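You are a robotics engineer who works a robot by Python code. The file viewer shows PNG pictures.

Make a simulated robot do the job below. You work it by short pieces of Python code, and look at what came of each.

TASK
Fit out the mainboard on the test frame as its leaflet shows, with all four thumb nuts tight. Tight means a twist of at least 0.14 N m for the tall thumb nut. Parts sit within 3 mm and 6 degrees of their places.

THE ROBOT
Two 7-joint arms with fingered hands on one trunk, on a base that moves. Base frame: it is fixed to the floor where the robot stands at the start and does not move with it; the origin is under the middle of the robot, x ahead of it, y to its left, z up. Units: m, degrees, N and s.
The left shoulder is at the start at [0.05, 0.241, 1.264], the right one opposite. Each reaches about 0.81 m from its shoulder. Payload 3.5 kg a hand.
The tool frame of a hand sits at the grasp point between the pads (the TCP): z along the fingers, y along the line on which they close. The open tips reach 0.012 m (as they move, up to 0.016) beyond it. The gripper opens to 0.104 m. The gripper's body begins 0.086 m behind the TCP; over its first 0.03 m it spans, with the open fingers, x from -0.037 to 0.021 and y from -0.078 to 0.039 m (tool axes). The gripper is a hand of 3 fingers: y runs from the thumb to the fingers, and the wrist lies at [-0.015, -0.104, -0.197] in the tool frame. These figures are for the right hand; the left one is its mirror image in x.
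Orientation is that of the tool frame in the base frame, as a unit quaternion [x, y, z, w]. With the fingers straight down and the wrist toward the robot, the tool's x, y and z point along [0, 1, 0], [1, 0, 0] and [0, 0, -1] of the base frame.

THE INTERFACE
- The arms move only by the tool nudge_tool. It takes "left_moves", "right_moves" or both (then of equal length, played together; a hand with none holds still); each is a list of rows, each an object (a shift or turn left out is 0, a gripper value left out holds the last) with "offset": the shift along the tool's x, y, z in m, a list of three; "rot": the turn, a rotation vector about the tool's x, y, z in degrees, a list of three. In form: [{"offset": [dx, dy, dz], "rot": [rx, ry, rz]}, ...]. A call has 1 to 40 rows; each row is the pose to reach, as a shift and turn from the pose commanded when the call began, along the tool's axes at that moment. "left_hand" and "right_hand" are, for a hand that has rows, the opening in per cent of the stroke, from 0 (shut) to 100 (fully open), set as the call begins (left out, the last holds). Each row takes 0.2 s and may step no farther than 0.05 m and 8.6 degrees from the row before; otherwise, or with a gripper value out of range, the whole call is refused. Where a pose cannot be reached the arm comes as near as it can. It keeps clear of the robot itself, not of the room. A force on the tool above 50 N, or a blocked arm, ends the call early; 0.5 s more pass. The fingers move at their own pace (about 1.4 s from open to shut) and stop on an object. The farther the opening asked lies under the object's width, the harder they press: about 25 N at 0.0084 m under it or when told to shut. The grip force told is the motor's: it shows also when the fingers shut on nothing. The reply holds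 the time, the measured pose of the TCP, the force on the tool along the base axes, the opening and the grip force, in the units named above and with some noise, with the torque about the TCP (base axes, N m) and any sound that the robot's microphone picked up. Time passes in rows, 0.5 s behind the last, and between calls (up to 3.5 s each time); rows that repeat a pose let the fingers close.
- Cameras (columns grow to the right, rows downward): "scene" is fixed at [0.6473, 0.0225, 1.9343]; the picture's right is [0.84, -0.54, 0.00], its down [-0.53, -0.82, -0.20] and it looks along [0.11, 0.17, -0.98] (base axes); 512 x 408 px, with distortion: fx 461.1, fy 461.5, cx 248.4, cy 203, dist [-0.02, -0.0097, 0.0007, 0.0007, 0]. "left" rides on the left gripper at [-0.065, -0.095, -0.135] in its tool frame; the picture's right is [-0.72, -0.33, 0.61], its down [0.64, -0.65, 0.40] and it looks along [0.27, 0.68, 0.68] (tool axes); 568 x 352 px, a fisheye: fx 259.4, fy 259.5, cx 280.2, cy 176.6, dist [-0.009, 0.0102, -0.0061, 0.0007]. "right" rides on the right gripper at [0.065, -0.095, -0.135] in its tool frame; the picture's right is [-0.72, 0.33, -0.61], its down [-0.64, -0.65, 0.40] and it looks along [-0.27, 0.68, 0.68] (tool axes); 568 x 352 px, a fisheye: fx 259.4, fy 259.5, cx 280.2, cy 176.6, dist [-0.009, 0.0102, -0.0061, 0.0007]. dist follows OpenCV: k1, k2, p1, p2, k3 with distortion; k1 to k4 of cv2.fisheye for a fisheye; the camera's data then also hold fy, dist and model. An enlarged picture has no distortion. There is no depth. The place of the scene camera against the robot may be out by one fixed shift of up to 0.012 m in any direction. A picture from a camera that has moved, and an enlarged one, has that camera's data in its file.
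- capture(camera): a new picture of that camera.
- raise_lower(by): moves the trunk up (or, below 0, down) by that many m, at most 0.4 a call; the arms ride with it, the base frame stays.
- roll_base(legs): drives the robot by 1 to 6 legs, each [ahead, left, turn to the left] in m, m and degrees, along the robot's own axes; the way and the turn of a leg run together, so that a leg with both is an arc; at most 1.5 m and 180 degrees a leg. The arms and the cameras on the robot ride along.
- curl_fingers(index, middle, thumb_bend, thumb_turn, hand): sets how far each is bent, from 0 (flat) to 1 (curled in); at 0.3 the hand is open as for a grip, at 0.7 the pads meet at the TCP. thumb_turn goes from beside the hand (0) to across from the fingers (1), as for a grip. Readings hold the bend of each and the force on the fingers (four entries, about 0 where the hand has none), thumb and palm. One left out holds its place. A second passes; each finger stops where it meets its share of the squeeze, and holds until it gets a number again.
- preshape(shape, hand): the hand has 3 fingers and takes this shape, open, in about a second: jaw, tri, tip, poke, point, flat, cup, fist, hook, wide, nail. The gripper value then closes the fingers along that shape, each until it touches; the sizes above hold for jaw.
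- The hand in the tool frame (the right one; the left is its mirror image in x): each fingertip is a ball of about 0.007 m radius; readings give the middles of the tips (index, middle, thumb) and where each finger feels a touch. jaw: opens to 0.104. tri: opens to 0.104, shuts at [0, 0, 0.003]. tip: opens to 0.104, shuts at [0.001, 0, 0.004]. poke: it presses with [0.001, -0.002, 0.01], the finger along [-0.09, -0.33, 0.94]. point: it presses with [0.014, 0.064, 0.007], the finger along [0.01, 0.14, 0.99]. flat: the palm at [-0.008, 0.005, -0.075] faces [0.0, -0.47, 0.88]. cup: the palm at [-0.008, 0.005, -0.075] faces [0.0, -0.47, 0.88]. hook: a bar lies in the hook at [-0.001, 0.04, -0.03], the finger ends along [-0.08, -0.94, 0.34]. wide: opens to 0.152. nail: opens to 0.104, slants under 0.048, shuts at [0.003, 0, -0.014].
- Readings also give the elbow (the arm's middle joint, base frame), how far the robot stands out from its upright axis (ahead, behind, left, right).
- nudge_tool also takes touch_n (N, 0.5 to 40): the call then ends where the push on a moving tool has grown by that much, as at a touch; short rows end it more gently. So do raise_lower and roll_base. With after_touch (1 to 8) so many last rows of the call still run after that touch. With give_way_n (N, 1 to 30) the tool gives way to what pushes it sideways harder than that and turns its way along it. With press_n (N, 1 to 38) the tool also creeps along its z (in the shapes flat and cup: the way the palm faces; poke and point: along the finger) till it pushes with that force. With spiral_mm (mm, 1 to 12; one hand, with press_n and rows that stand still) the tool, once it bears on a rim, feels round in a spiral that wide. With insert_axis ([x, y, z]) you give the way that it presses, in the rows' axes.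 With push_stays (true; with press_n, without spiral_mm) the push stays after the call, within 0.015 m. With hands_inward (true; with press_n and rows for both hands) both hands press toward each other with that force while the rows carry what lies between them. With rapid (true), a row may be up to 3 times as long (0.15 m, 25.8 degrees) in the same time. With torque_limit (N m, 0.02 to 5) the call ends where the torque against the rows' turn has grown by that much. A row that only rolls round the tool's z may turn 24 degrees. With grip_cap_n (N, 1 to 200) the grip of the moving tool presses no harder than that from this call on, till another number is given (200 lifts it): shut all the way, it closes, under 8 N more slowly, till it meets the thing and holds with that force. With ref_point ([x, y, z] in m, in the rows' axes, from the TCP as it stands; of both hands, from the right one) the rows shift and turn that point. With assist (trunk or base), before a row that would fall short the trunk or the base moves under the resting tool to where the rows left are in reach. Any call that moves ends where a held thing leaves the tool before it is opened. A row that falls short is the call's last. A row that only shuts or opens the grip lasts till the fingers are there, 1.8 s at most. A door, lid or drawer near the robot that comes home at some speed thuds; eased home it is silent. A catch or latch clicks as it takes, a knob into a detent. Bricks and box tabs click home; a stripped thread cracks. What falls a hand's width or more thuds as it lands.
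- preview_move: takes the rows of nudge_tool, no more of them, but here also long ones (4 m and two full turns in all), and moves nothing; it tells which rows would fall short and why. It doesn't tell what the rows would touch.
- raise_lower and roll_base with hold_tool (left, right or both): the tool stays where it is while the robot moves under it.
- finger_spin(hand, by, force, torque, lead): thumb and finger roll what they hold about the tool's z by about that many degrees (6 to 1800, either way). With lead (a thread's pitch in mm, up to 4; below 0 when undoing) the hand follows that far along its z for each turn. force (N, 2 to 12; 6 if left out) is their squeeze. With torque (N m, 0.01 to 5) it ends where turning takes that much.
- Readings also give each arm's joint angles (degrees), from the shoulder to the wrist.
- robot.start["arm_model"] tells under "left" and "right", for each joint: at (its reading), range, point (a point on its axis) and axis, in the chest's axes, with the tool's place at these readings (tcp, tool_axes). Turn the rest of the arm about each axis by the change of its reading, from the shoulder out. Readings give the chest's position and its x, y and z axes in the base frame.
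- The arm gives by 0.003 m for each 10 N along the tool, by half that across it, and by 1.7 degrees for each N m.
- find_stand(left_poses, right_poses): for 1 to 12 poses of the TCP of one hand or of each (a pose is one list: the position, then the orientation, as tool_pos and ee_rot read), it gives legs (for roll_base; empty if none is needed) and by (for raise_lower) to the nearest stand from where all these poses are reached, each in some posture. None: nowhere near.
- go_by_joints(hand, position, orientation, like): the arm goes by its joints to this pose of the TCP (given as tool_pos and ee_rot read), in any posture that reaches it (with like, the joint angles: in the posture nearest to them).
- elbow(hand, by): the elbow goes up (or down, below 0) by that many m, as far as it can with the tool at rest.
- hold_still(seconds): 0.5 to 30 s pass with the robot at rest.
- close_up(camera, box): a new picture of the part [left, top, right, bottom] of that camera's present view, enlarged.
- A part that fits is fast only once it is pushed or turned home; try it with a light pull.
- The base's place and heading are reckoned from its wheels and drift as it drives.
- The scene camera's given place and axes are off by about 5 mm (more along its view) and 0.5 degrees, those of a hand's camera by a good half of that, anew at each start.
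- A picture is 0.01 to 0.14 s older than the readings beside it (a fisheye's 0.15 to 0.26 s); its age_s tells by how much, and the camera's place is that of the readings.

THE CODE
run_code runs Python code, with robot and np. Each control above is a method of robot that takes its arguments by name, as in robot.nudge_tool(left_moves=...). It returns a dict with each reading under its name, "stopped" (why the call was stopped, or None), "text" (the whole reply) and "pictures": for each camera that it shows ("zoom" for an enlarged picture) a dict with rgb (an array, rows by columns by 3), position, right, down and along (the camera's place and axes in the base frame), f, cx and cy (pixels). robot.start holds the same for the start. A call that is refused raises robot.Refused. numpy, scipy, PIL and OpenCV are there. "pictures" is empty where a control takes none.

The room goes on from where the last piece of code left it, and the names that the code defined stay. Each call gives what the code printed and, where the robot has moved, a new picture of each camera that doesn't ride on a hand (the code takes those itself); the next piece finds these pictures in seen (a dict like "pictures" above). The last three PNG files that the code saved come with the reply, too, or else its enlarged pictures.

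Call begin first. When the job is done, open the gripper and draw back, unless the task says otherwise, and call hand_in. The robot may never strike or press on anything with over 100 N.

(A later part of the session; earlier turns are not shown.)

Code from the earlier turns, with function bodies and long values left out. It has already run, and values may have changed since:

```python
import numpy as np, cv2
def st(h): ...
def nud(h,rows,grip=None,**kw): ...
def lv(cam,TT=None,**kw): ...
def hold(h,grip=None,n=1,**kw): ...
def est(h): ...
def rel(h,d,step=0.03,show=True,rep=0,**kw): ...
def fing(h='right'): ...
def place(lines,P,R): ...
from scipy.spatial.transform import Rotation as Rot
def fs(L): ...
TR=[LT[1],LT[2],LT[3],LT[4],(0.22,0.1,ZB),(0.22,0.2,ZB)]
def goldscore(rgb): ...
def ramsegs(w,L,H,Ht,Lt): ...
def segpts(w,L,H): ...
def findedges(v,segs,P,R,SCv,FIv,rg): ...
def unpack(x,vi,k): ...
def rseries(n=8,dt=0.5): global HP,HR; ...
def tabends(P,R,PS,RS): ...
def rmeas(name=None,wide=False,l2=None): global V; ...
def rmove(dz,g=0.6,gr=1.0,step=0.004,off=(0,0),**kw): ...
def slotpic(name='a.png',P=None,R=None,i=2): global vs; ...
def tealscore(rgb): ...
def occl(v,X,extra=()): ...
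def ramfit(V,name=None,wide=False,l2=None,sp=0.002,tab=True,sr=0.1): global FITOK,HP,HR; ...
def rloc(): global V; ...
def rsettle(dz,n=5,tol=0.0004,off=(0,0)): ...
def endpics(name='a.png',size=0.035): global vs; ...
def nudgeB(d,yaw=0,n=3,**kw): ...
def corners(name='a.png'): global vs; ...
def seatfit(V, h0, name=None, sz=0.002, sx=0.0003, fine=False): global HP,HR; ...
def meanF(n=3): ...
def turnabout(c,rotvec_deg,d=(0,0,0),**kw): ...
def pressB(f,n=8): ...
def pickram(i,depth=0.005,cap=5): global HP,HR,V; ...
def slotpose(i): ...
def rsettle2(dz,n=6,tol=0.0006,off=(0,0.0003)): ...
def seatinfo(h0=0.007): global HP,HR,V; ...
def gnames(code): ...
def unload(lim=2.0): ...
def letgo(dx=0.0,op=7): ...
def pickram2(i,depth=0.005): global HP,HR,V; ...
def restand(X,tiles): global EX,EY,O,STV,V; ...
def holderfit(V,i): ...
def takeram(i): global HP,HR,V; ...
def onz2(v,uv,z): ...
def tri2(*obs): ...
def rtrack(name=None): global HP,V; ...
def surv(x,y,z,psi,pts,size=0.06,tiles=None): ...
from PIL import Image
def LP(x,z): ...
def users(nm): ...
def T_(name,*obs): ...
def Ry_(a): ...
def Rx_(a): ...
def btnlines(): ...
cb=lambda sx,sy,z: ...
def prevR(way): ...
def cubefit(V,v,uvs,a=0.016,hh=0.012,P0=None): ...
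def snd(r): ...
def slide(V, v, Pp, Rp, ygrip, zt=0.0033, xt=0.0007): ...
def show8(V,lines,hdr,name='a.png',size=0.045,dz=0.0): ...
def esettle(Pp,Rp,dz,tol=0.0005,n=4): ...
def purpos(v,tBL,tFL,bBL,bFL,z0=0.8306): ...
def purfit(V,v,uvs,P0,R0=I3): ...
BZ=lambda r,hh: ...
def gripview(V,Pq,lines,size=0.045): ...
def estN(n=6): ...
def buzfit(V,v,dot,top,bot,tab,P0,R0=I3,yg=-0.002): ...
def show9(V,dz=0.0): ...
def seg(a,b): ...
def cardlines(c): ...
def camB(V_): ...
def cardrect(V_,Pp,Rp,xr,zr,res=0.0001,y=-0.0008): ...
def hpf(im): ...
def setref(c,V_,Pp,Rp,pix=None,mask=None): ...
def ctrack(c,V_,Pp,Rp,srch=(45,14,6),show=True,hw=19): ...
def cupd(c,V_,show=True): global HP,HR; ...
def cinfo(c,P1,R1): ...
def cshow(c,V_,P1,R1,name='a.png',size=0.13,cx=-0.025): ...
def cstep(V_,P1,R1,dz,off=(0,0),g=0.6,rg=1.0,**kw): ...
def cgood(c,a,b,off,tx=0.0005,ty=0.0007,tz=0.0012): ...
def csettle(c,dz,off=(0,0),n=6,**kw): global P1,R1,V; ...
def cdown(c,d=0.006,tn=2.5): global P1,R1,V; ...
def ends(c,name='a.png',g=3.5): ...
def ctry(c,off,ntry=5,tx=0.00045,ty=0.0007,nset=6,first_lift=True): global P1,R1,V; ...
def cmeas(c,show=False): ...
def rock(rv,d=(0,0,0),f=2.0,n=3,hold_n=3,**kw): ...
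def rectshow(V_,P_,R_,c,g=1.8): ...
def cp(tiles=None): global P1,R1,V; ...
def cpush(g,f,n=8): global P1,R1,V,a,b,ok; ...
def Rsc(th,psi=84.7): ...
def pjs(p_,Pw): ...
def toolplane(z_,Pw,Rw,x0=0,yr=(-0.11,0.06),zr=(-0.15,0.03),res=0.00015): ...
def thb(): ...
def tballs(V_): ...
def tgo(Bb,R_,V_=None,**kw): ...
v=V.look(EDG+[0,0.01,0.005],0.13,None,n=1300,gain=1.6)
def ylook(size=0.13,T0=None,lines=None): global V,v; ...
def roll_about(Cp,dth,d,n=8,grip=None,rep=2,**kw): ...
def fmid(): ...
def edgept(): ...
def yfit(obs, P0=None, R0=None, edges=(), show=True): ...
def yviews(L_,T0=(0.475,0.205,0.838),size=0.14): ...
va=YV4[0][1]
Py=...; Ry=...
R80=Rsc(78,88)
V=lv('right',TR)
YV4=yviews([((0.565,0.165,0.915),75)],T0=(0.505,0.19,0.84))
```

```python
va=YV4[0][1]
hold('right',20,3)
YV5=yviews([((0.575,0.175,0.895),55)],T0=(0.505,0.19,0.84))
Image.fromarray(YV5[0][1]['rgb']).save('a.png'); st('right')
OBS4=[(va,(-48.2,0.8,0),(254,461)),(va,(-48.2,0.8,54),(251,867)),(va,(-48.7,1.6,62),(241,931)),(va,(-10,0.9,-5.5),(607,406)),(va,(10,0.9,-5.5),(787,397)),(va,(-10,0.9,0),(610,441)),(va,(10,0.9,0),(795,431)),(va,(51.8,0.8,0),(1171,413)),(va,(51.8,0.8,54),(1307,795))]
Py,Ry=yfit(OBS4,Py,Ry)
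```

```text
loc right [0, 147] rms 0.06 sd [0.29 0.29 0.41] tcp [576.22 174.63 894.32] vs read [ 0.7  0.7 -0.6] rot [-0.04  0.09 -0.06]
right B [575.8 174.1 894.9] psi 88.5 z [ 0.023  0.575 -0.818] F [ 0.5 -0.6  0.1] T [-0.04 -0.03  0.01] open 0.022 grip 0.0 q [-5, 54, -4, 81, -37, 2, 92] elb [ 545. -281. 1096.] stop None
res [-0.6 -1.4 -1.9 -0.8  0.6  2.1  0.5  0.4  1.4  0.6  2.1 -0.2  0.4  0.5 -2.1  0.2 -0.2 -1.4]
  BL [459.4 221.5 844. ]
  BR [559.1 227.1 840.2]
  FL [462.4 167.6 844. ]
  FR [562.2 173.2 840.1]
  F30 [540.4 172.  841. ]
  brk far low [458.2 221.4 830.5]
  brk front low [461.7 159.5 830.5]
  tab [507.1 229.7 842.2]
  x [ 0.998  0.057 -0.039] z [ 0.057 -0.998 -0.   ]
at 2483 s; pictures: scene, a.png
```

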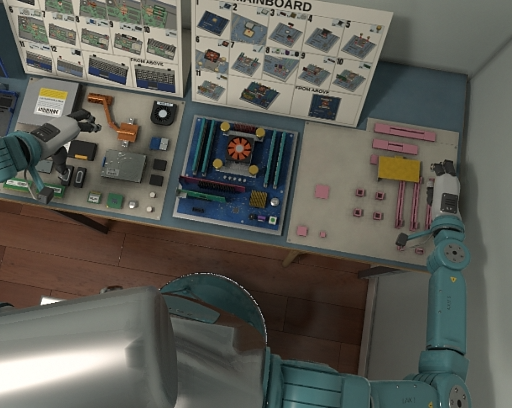

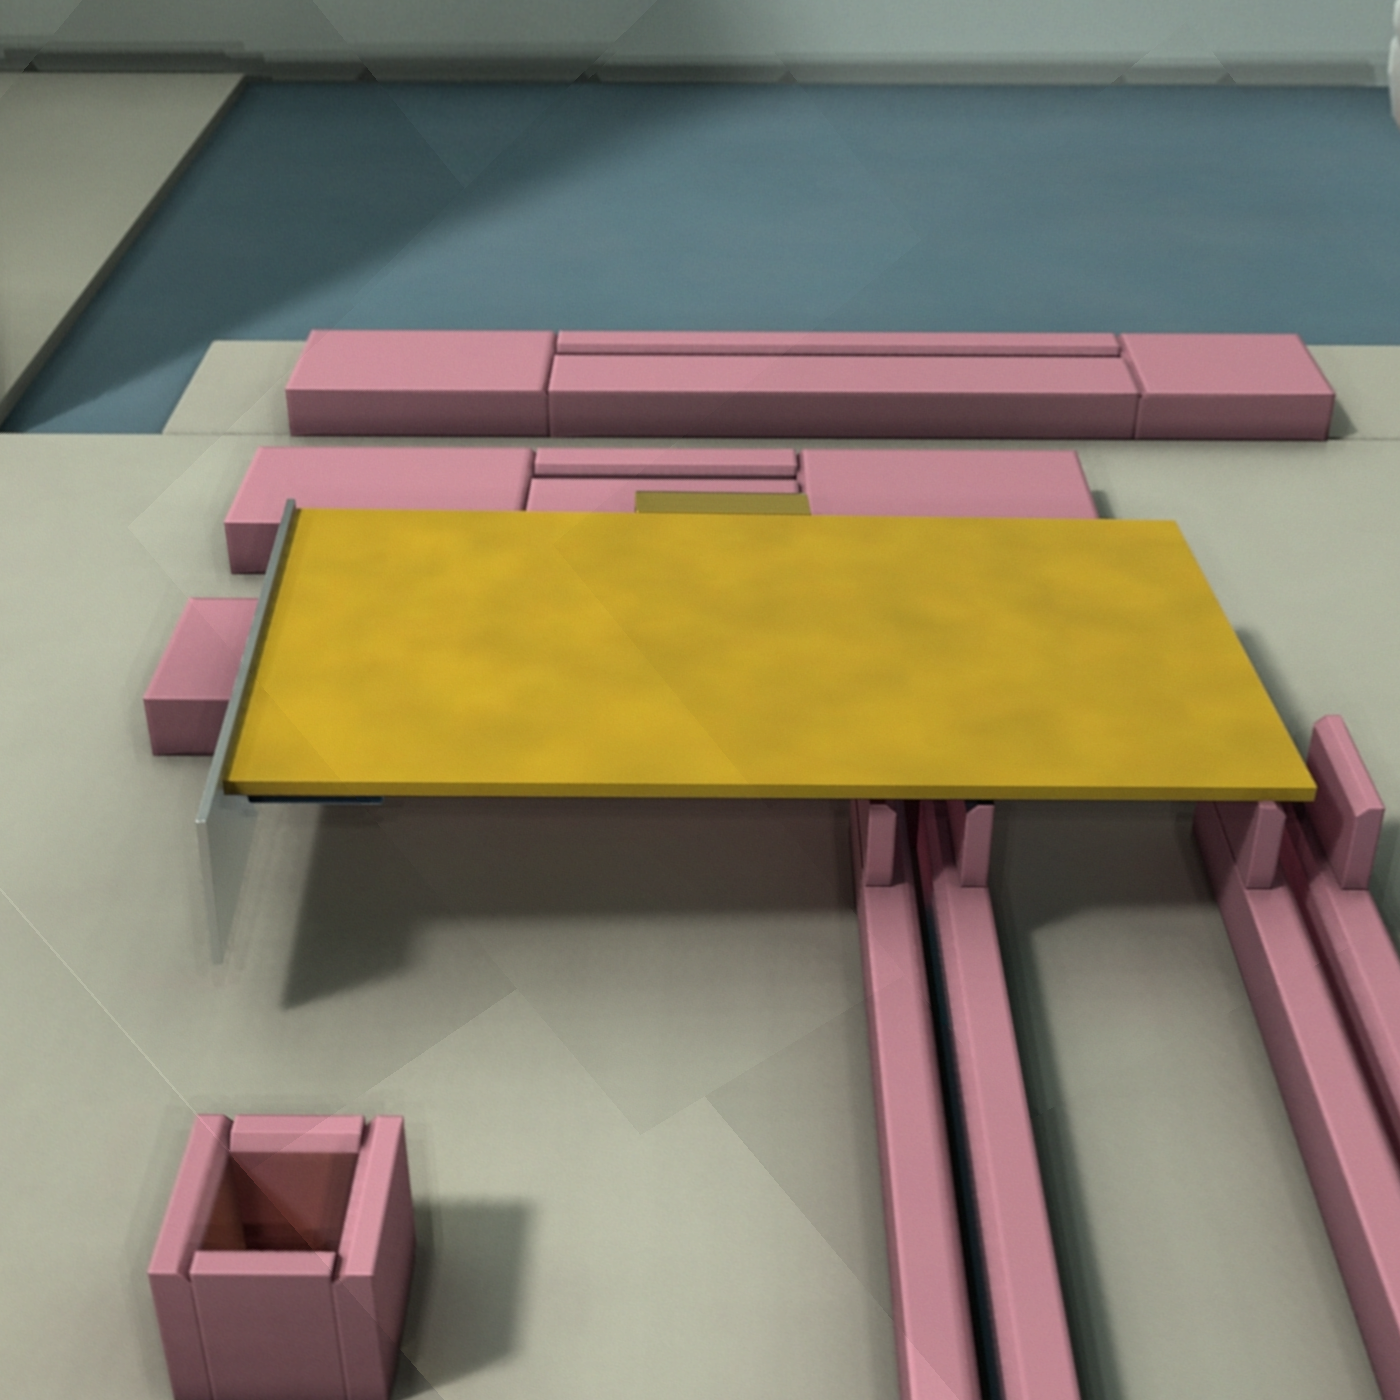

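```python
hold('right',16,4,grip_cap_n=3); hold('right',n=3); fing()
TH=np.array([0.0,-0.0165,0.003])
fw=np.array([-0.057,0.9984,0]); AXE=np.array([0.9984,0.057,0])
EDG=np.array([0.502,0.1699,0.8419]); R43=Rsc(43,93.3)
print(prevR([(EDG-fw*0.012+[0,0,0.04]-R43@TH,R43),(EDG-fw*0.012+[0,0,-0.009]-R43@TH,R43)]).split('\n')[0])
tgo(EDG-fw*0.014+[0,0,0.04],R43,None,step=0.015,rep=3)
V=lv('right',TR)
tgo(EDG-fw*0.012+[0,0,0.004],R43,V if V.loc else None,step=0.006,rep=3,touch_n=3)
V=lv('right',TR); print((np.array(tballs(V))*1000).round(1))
YL=place(cardlines('yellow'),Py,Ry)
tgo(EDG-fw*0.012+[0,0,-0.0105],R43,V if V.loc else None,step=0.0012,rep=1,touch_n=1.5); fing()
ylook(T0=(0.505,0.185,0.842),size=0.14)
```

```text
jaw open 0.0185 grip 0.1 ff [0.1, 0.0, 0.0, 0.0, 0.0, 0.0] tips [[6.2, 15.2, 4.3], [-11.2, 15.4, 4.2], [-0.3, -16.3, 2.9]] touch None
every row is in reach
right B [502.9 167.  896.3] psi 93.3 z [-0.046  0.731 -0.681] F [ 0.2 -0.1  0.2] T [-0.03  0.02  0.  ] open 0.0185 grip 0.1 q [-8, 31, 12, 86, -47, 15, 78] elb [ 460. -311. 1022.] stop None
loc right [0, 336] rms 0.10 sd [0.11 0.21 0.25] tcp [501.57 167.33 896.72] vs read [-1.6  1.3 -0.5] rot [ 0.08  0.01 -0.05]
right B [501.6 166.1 863.2] psi 93.2 z [-0.046  0.727 -0.685] F [-0.  -0.8  0.6] T [0.02 0.02 0.02] open 0.0185 grip 0.1 q [-4, 25, 15, 78, -49, 22, 73] elb [ 435. -297. 1006.] stop None
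loc right [0, 324] rms 0.10 sd [0.11 0.2  0.24] tcp [500.87 167.27 861.56] vs read [-1.   1.8 -1.7] rot [0.07 0.1  0.02]
[[493.9 180.4 869.7]
 [511.3 181.5 869.9]
 [501.7 158.3 847.7]]
right B [503.6 164.5 846.5] psi 93.1 z [-0.048  0.727 -0.685] F [-0.5 -0.1  0.8] T [-0.01 -0.01 -0.05] open 0.0185 grip 0.1 q [-2, 23, 17, 74, -49, 26, 69] elb [ 423. -292.  999.] stop None
jaw open 0.0185 grip 0.1 ff [0.1, 0.1, 0.1, 0.0, 0.1, 0.0] tips [[6.2, 15.2, 4.3], [-11.2, 15.4, 4.2], [-0.3, -16.3, 2.9]] touch None
loc right [0, 300] rms 0.10 sd [0.12 0.22 0.24] tcp [502.62 166.64 845.49] vs read [-0.7  1.7 -0.6] rot [0.06 0.13 0.08]
balls [[495.7, 179.8, 853.6], [513.0, 180.9, 853.8], [503.4, 157.6, 831.6]]
at 2492 s; pictures: scene, a.png
```

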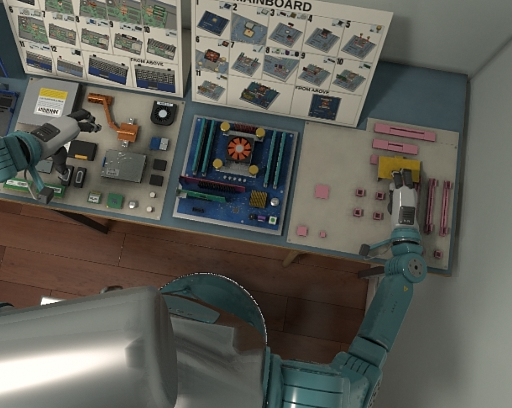

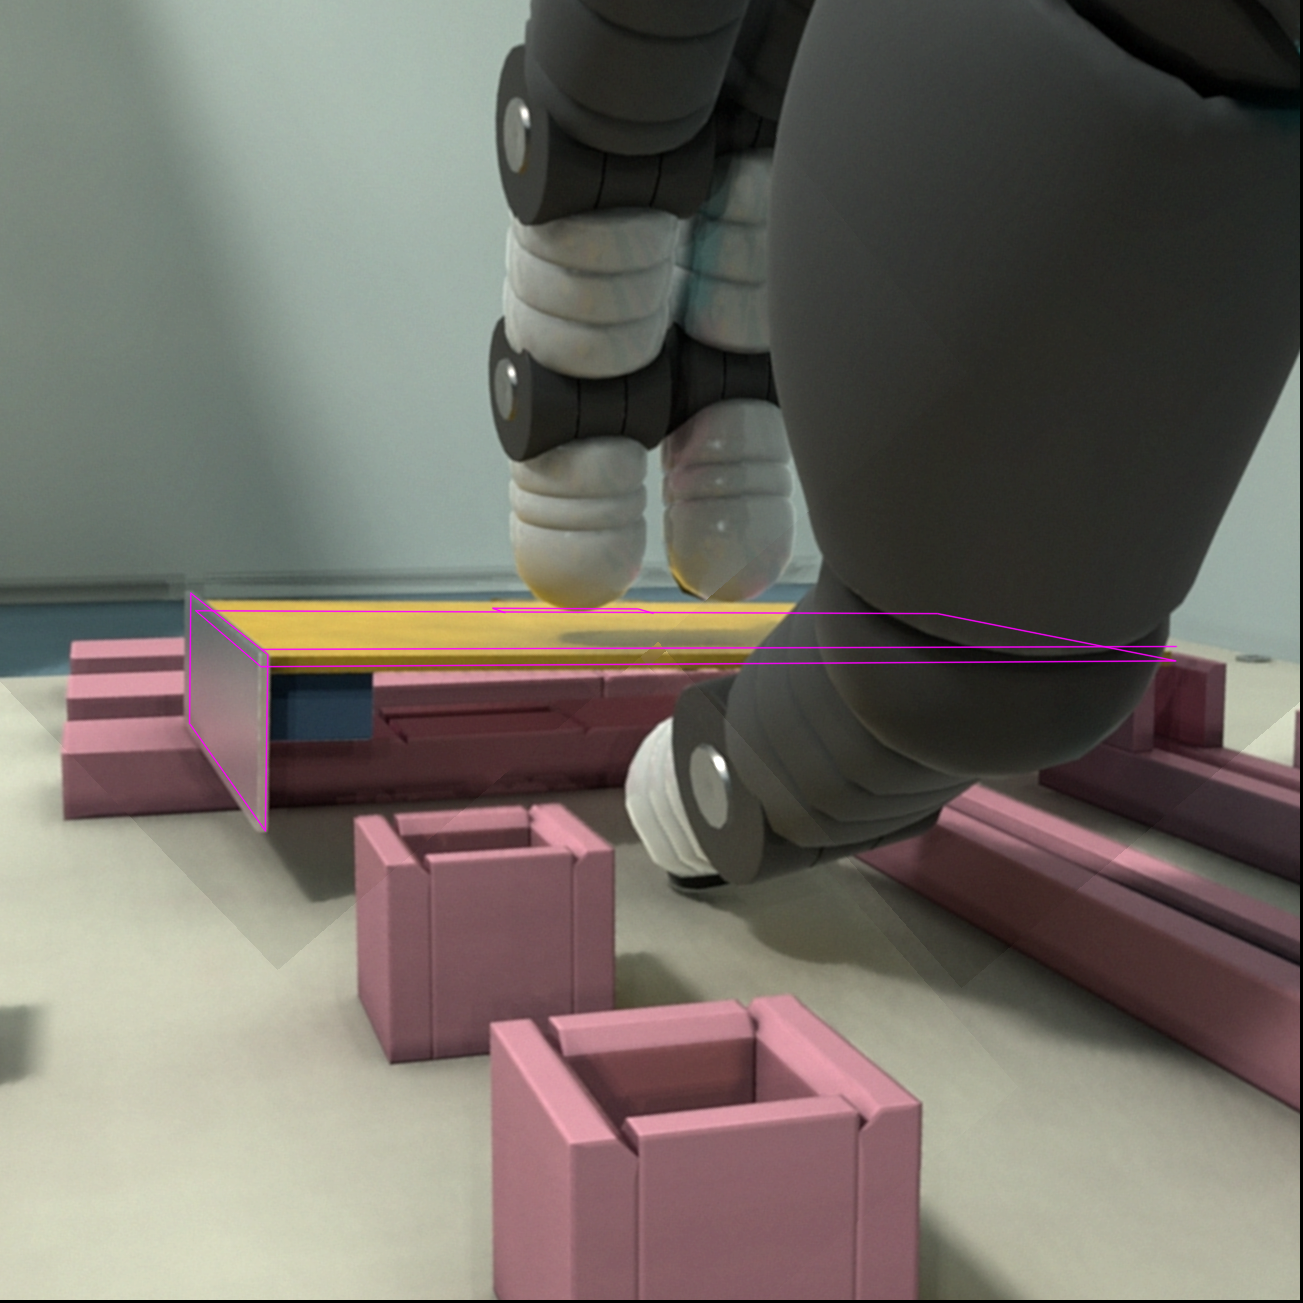

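```python
rel('right',fw*0.013,step=0.0013,rep=1,touch_n=3); fing(); print((np.array(tballs(est('right')))*1000).round(1))
rel('right',fw*0.0055,step=0.001,rep=2,touch_n=3); fing()
ylook(T0=(0.505,0.185,0.842),size=0.14)
```

```text
right B [503.2 177.4 845.9] psi 93.1 z [-0.044  0.724 -0.688] F [-0.2 -0.1  0. ] T [-0.02 -0.03 -0.01] open 0.016 grip 0.0 q [0, 23, 16, 72, -49, 26, 69] elb [ 427. -273. 1003.] stop None
jaw open 0.016 grip 0.0 ff [0.0, 0.1, 0.1, 0.0, 0.7, 0.0] tips [[6.2, 15.2, 4.3], [-11.2, 15.4, 4.2], [-0.3, -16.3, 2.9]] touch [None, None, [0.0041, -0.0195, 0.0126]]
[[496.8 190.3 853. ]
 [514.1 191.4 853.2]
 [504.5 168.1 831. ]]
right B [502.3 182.3 846.1] psi 93.6 z [-0.042  0.733 -0.679] F [-0.3 -0.4  1.6] T [-0.04 -0.02  0.  ] open 0.0171 grip 0.1 q [2, 23, 16, 70, -49, 26, 67] elb [ 422. -271. 1002.] stop None
jaw open 0.0171 grip 0.1 ff [0.0, 0.0, 0.0, 0.0, 1.7, 0.0] tips [[6.2, 15.2, 4.3], [-11.2, 15.4, 4.2], [-0.3, -16.3, 2.9]] touch [None, None, [0.0032, -0.0201, 0.0124]]
loc right [0, 316] rms 0.13 sd [0.1  0.19 0.21] tcp [501.09 184.63 844.87] vs read [-1.3  1.8 -1.6] rot [-0.    0.02 -0.03]
balls [[494.1, 197.7, 853.1], [511.4, 198.8, 853.4], [502.0, 175.7, 830.9]]
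at 2497 s; pictures: scene, a.png
```

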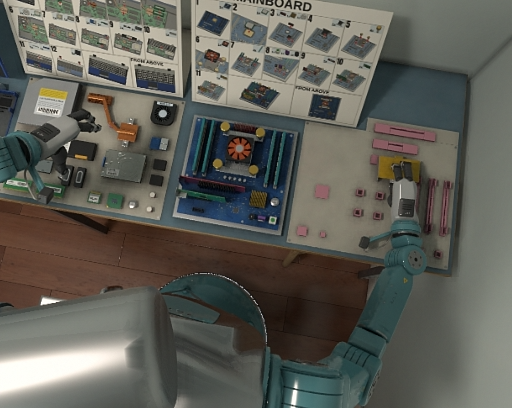

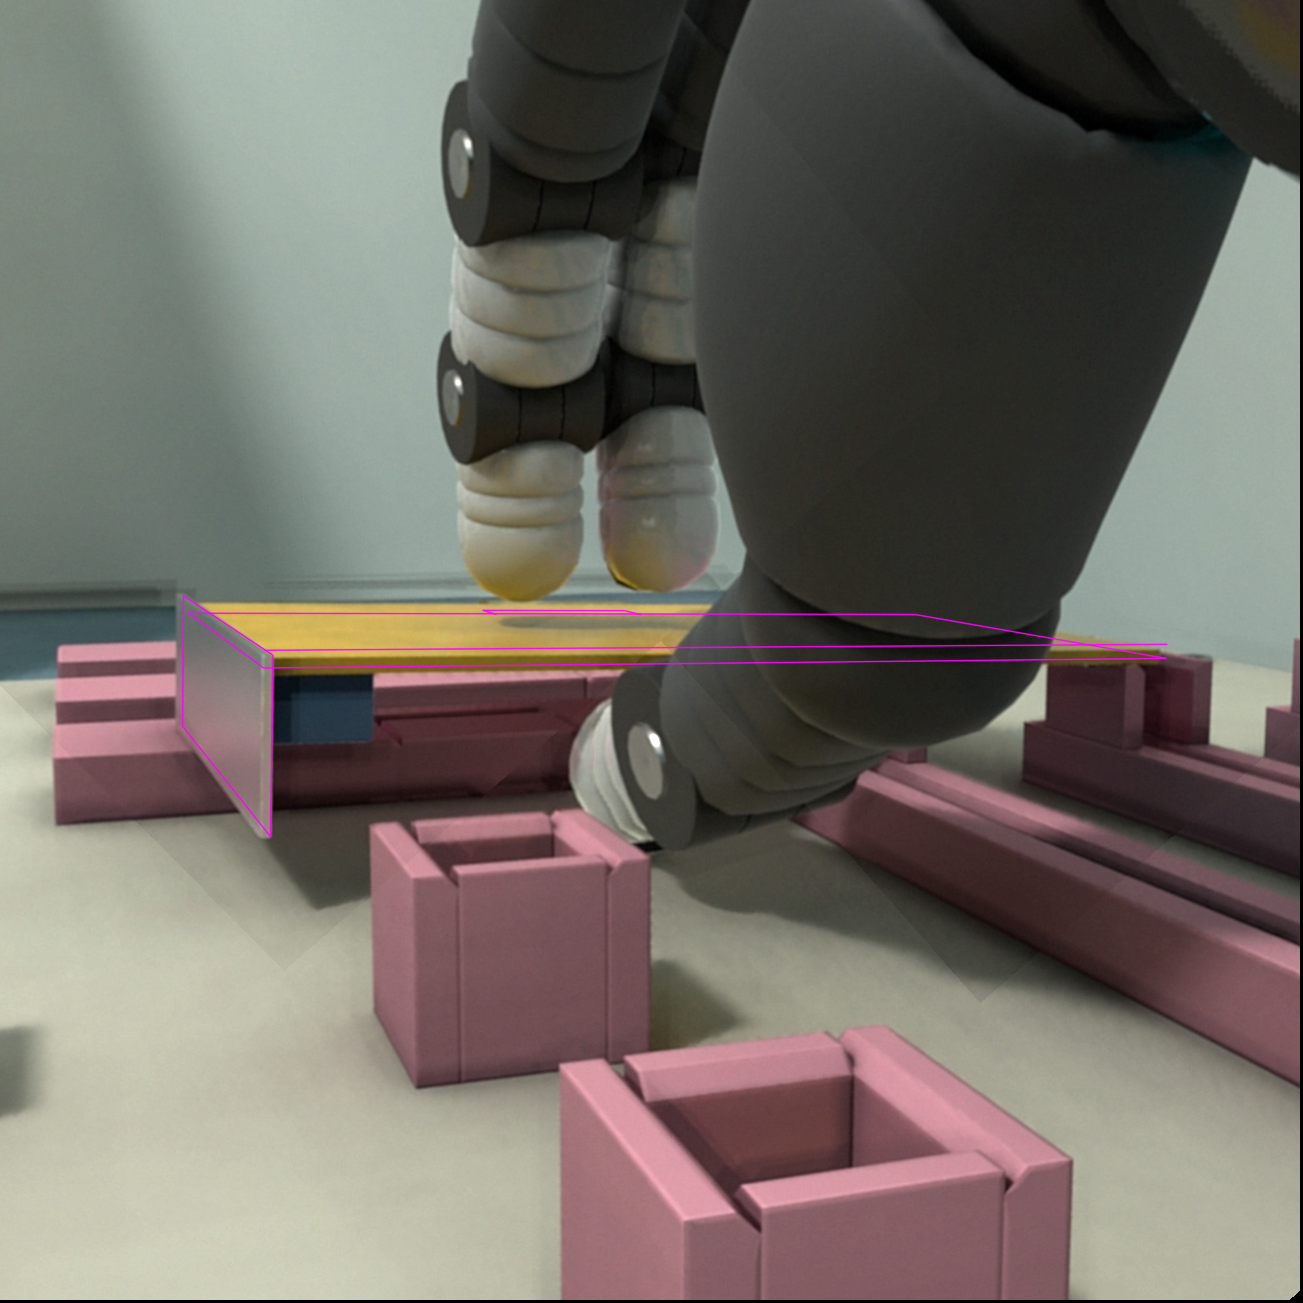

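```python
rel('right',fw*0.003+[0,0,0.0003],step=0.001,rep=1,show=False); fing()
rel('right',[0,0,0.007],step=0.001,rep=2); fing()
ylook(T0=(0.505,0.185,0.842),size=0.14)
```

```text
jaw open 0.017 grip 0.0 ff [0.1, 0.0, 0.0, 0.0, 1.1, 0.0] tips [[6.2, 15.2, 4.3], [-11.2, 15.4, 4.2], [0.4, -17.3, 2.7]] touch [None, None, [0.0028, -0.019, 0.0091]]
right B [501.7 187.5 853.2] psi 93.7 z [-0.04   0.733 -0.679] F [-0.5  0.9 -0.6] T [0.01 0.01 0.  ] open 0.0169 grip 0.0 q [2, 24, 15, 71, -49, 25, 69] elb [ 427. -271. 1002.] stop None
jaw open 0.0169 grip 0.0 ff [0.1, 0.1, 0.0, 0.1, 0.1, 0.1] tips [[6.2, 15.2, 4.3], [-11.2, 15.4, 4.2], [-0.2, -15.7, 3.0]] touch None
loc right [0, 302] rms 0.13 sd [0.1  0.19 0.22] tcp [501.34 188.56 851.52] vs read [-0.5  1.5 -1.2] rot [0.11 0.09 0.08]
balls [[494.3, 201.6, 859.7], [511.7, 202.7, 860.0], [502.1, 180.1, 837.9]]
at 2500 s; pictures: scene, a.png
```

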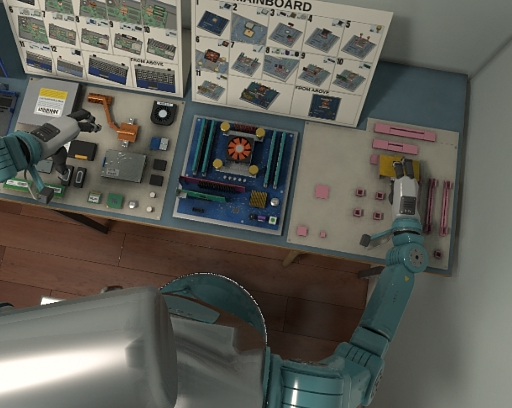

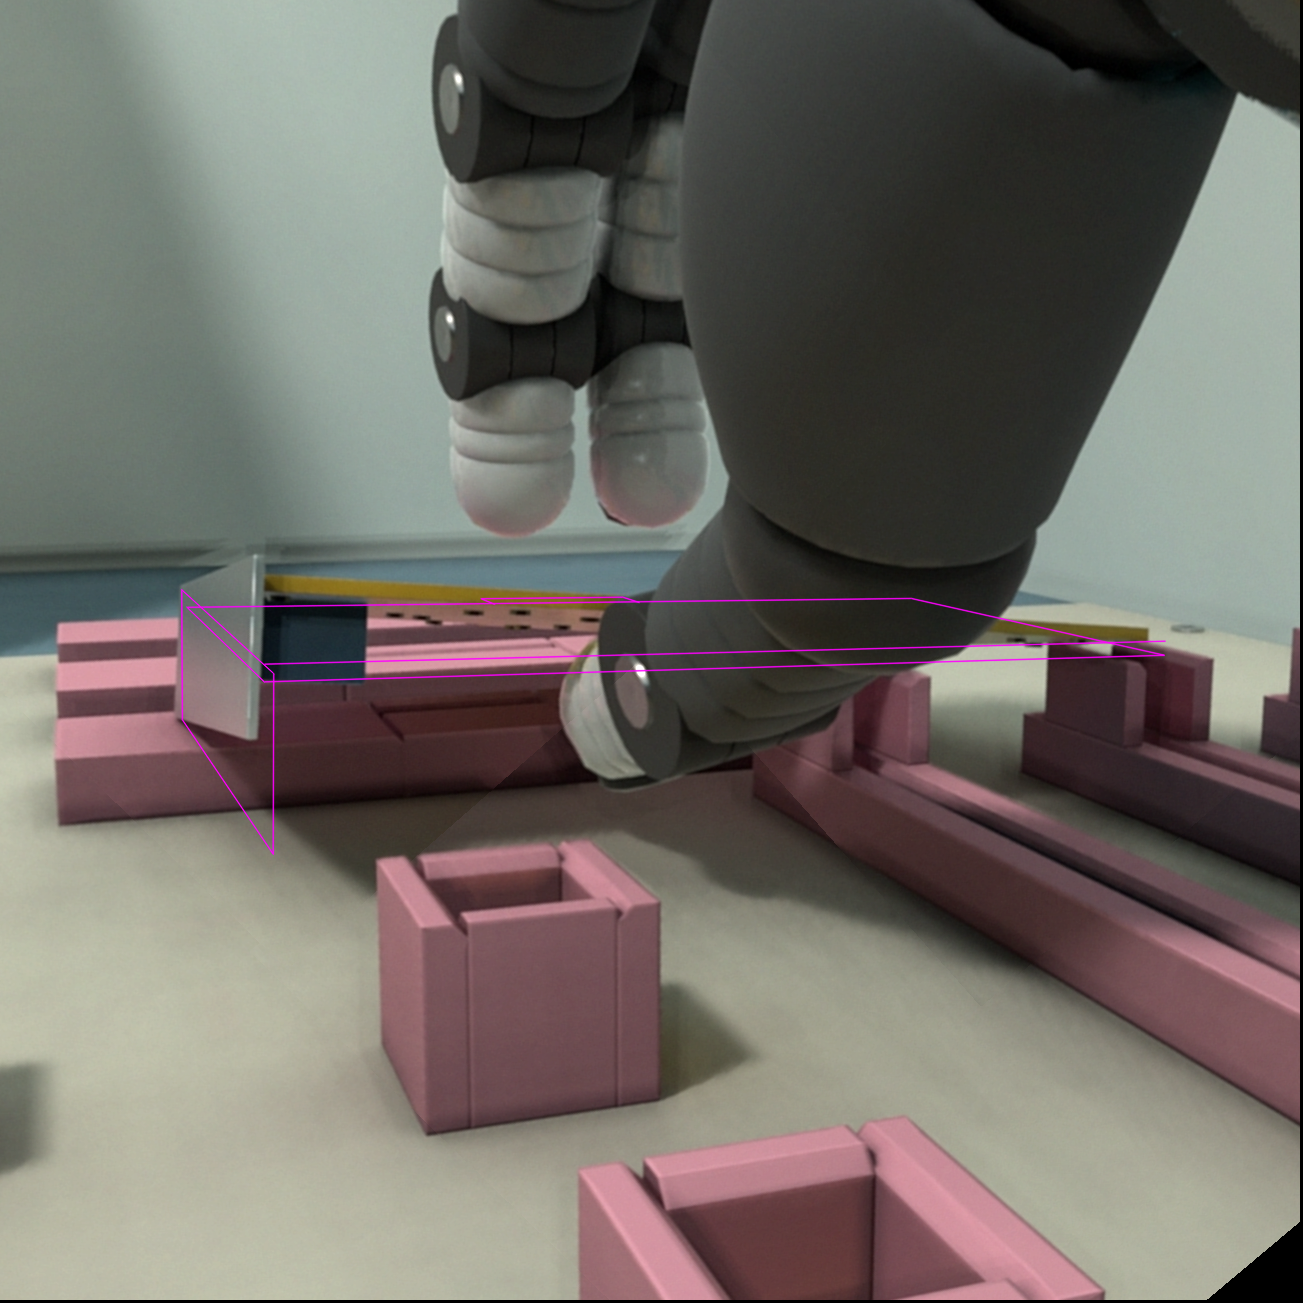

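```python
rel('right',fw*0.0015+[0,0,0.008],step=0.001,rep=2); fing()
ylook(T0=(0.505,0.19,0.846),size=0.14,lines=[])
```

```text
right B [501.7 189.4 860.2] psi 93.7 z [-0.04   0.733 -0.679] F [ 0.3 -0.3  0. ] T [0.   0.   0.02] open 0.0169 grip 0.1 q [1, 25, 14, 73, -49, 23, 71] elb [ 433. -273. 1006.] stop None
jaw open 0.0169 grip 0.1 ff [0.0, 0.0, 0.0, 0.1, 0.2, 0.0] tips [[6.2, 15.2, 4.3], [-11.2, 15.4, 4.2], [-0.2, -15.7, 3.0]] touch None
loc right [0, 326] rms 0.09 sd [0.1  0.18 0.2 ] tcp [501.09 190.76 859.84] vs read [-1.3  1.5 -0.5] rot [0.03 0.01 0.03]
balls [[494.1, 203.8, 868.1], [511.4, 204.9, 868.4], [501.8, 182.3, 846.3]]
at 2502 s; pictures: scene, a.png
```

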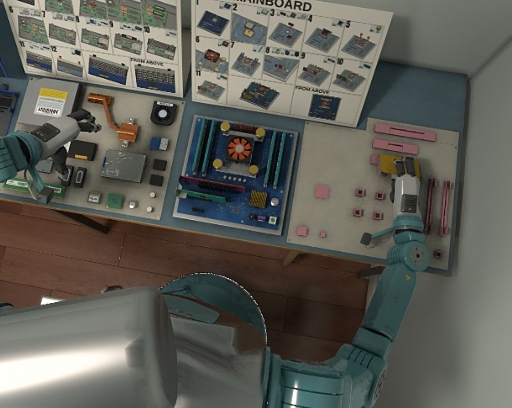

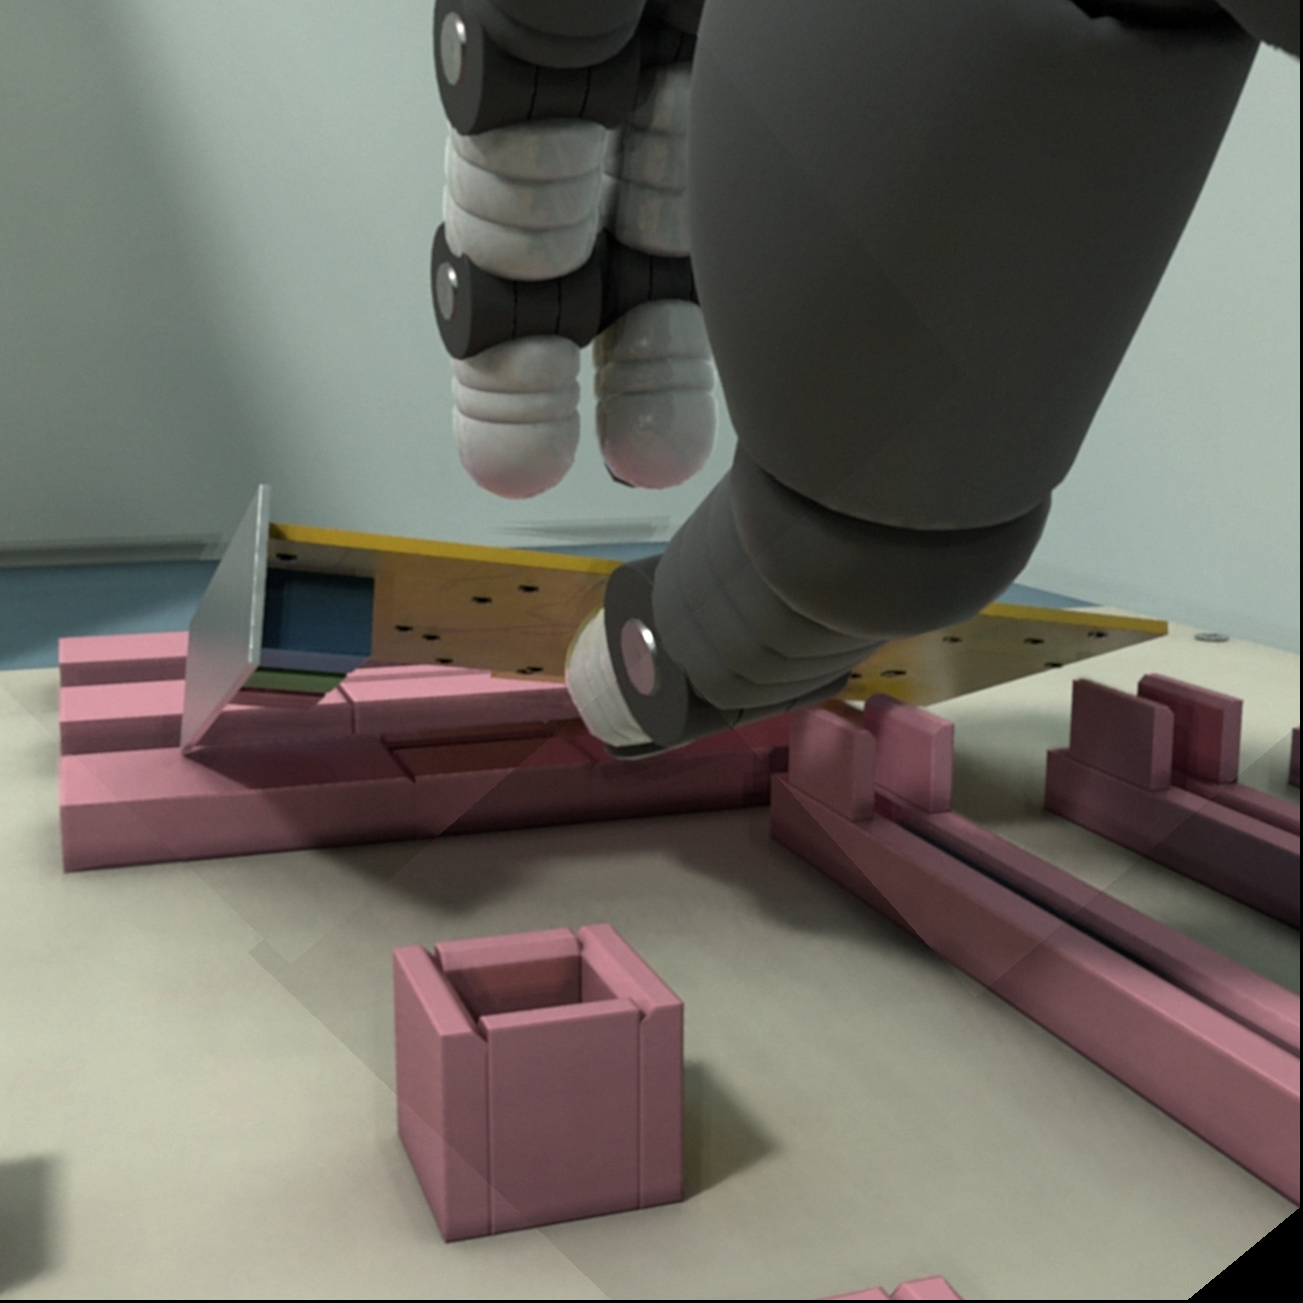

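```python
Py,Ry=yfit([(v,(-48.2,0.8,54),(271,523)),(v,(-48.7,1.6,62),(264,486)),(v,(-48.7,-14.4,62),(255,660)),(v,(-48.7,-14.4,0),(186,752)),(v,(-48.7,1.6,0),(189,630)),(v,(51.8,0.8,54),(1167,622)),(v,(51.8,-0.8,54),(1165,634)),(v,(-10,-0.9,-5.5),(490,677))],Py,Ry,edges=[(v,(51.8,-0.8,54),(51.8,-0.8,0),(930,697))])
print([(Ry.T@(b_-Py)*1000).round(1) for b_ in tballs(V)])
Rrel=V.Rt.T@Ry; print(Rrel.round(3))
# the hand pose that is square to the card: tool x=-card x, tool y=card y, tool z=-card z
Rsq=Ry@np.diag([-1,1,-1.0]); print(np.degrees(Rot.from_matrix(V.Rt.T@Rsq).as_rotvec()))
```

```text
res [-9.5 -4.4  5.4  0.1  2.9  5.7 -1.8  2.9  4.6 -6.1 -2.6 -3.   0.1 -1.1 -0.4  0.3  5.7]
  BL [460.4 228.9 842.6]
  BR [559.3 229.  828. ]
  FL [463.2 178.3 861.2]
  FR [562.1 178.4 846.5]
  F30 [540.6 178.4 849.7]
  brk far low [458.  224.2 830.1]
  brk front low [461.2 166.1 851.4]
  tab [507.8 234.1 833.7]
  x [ 0.989  0.001 -0.147] z [ 0.052 -0.938  0.343]
[array([-18.7,  18.7,  34. ]), array([-1.5, 21.7, 34. ]), array([-7.8, -7.9, 47.1])]
[[-0.987 -0.162  0.002]
 [-0.15   0.91  -0.386]
 [ 0.061 -0.381 -0.923]]
[-22.6388   1.7539   9.1993]
at 2502 s; pictures: none, as the robot has not moved
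```

```python
def turn_about(Cp,rv,d=(0,0,0),n=6,grip=None,rep=2,**kw):
    V_=est('right'); rv=np.array(rv,float); rows=[]
    for i in range(1,n+1):
        s_=i/n; Rr=Rot.from_rotvec(np.radians(rv*s_)).as_matrix()
        Pn=Cp+np.array(d)*s_+Rr@(V_.P-Cp)
        rows.append({'offset':[float(x_) for x_ in V_.Rt.T@(Pn-V_.P)],'rot':[float(x_) for x_ in V_.Rt.T@rv*s_]})
    return nud('right',rows+[rows[-1]]*rep,grip,**kw)
V0=est('right'); turn_about(tballs(V0)[2],V0.Rt[:,2]*6.0,n=7); st('right')
hold('right',0,8,grip_cap_n=3); fing(); st('right')
ylook(T0=(0.505,0.19,0.85),size=0.14,lines=[])
```

```text
right B [504.7 188.5 860.9] psi 84.6 z [-0.038  0.73  -0.682] F [-0.2 -0.2  0.5] T [-0.03  0.03  0.04] open 0.0169 grip 0.1 q [0, 24, 14, 75, -48, 18, 73] elb [ 425. -277. 1002.] stop None
jaw open 0.0 grip 3.1 ff [3.6, 1.1, 0.0, 0.0, 4.4, 0.0] tips [[6.9, 5.8, 3.8], [-10.9, 5.7, 3.4], [-0.5, -7.0, 3.1]] touch [[0.0075, 0.0015, 0.0053], [-0.0107, 0.0001, 0.0059], [-0.0003, -0.001, 0.0024]]
right B [504.7 188.5 860.9] psi 84.7 z [-0.036  0.731 -0.682] F [ 0.5 -0.4  0.3] T [ 0.04  0.02 -0.01] open 0.0 grip 3.1 q [0, 24, 14, 75, -48, 18, 73] elb [ 425. -277. 1002.] stop None
loc right [0, 132] rms 0.08 sd [0.31 0.26 0.37] tcp [504.21 189.51 860.09] vs read [-0.8  1.2 -0.4] rot [0.   0.06 0.01]
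balls [[497.5, 196.4, 862.2], [515.3, 195.7, 861.2], [504.2, 187.0, 852.8]]
at 2506 s; pictures: scene, a.png
```

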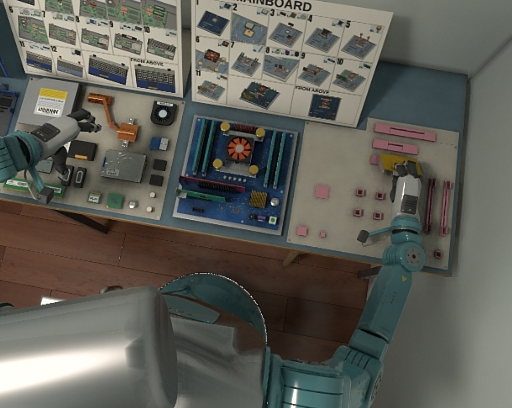

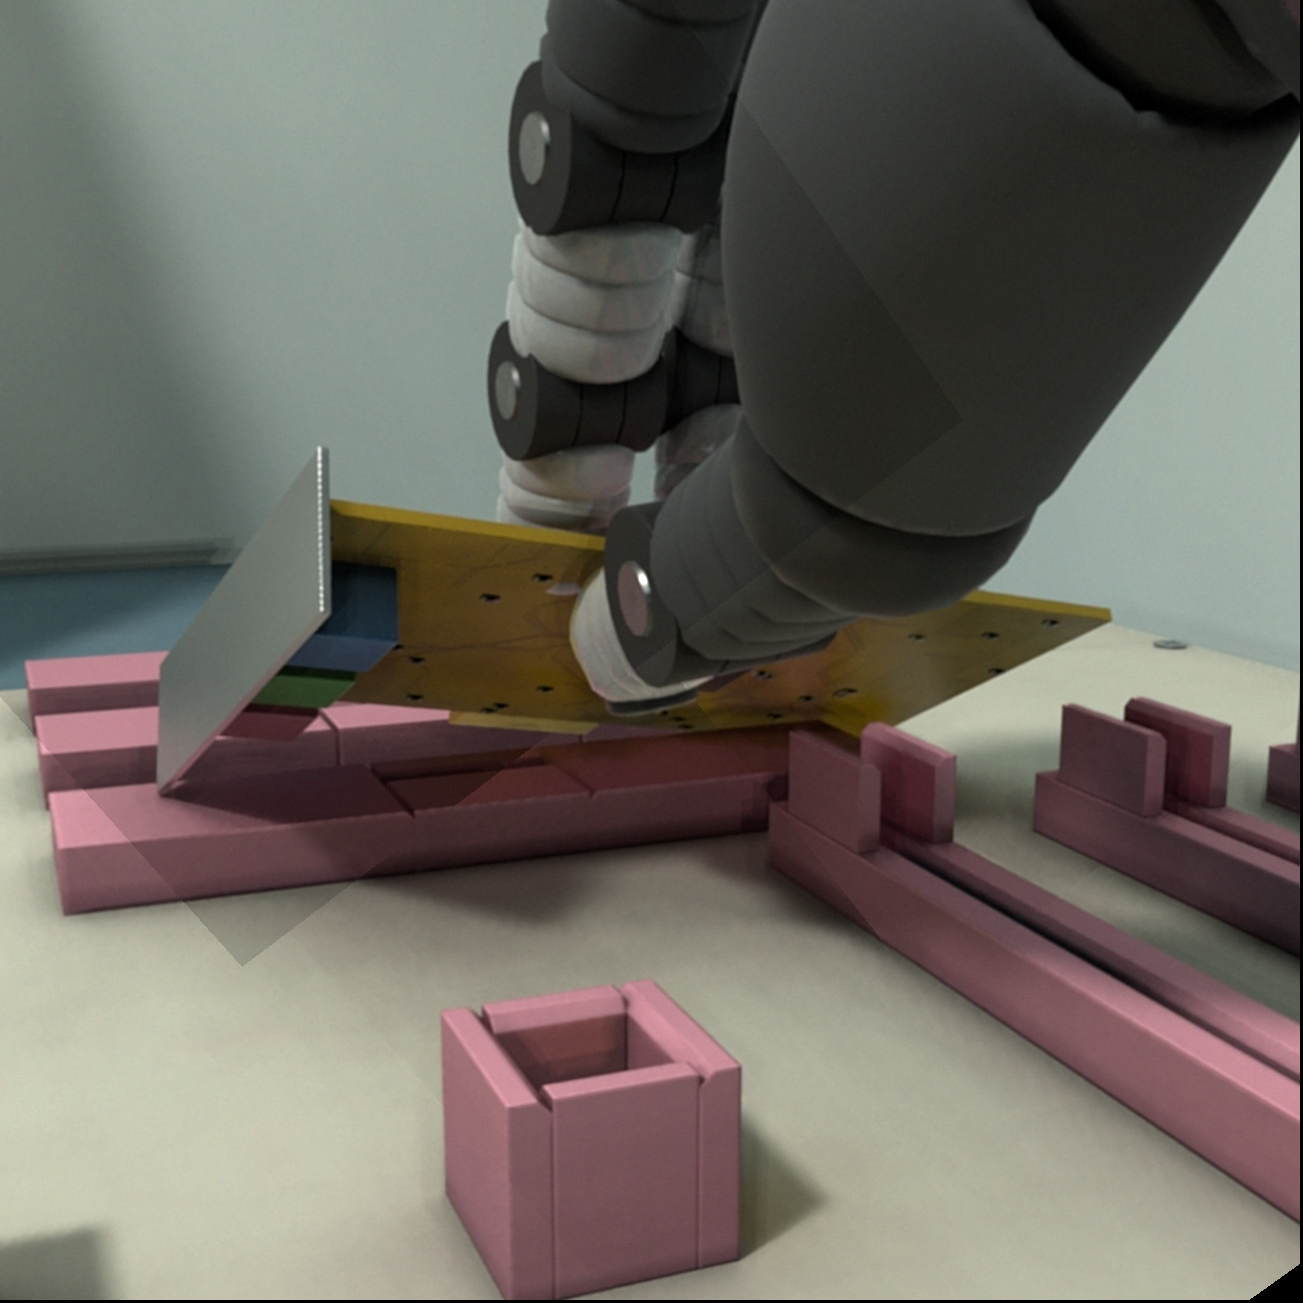

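```python
V0=est('right')
rel('right',V0.Rt[:,1]*0.006,step=0.001,rep=0,show=False); fing()
hold('right',0,3,grip_cap_n=7); fing()
rel('right',V0.Rt[:,1]*0.008+[0,0,0.008],step=0.0012,rep=2); fing()
ylook(T0=(0.505,0.2,0.862),size=0.14,lines=[])
```

```text
jaw open 0.0 grip 2.7 ff [3.1, 1.3, 0.0, 0.1, 4.4, 0.1] tips [[6.9, 5.8, 3.8], [-10.9, 5.7, 3.4], [-0.5, -7.0, 3.1]] touch [[0.007, 0.0012, 0.005], [-0.0113, 0.0005, 0.0041], [-0.0006, -0.0011, 0.0018]]
jaw open 0.0 grip 6.7 ff [5.4, 2.5, 0.0, 0.0, 7.8, 0.0] tips [[6.3, 5.8, 4.7], [-10.9, 5.7, 3.4], [-0.8, -6.3, 4.1]] touch [[0.0075, 0.001, 0.0043], [-0.0112, 0.0015, 0.0054], [-0.0001, -0.0011, 0.0029]]
right B [504.1 198.9 878.6] psi 84.8 z [-0.035  0.729 -0.684] F [-0.8 -0.5 -0.3] T [ 0.01 -0.    0.01] open 0.0 grip 6.9 q [0, 27, 10, 78, -47, 14, 77] elb [ 442. -275. 1008.] stop None
jaw open 0.0 grip 6.9 ff [4.9, 3.2, 0.1, 0.1, 8.4, 0.0] tips [[6.3, 5.8, 4.7], [-10.9, 5.7, 3.4], [-0.3, -6.2, 3.1]] touch [[0.0063, 0.0004, 0.004], [-0.0112, 0.0007, 0.0036], [0.0004, -0.0013, 0.0037]]
loc right [0, 230] rms 0.08 sd [0.13 0.2  0.26] tcp [504.74 199.51 878.62] vs read [ 1.   0.8 -0.5] rot [0.1  0.18 0.02]
balls [[498.7, 207.0, 880.1], [515.8, 205.7, 879.7], [504.5, 197.5, 872.0]]
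at 2512 s; pictures: scene, a.png
```

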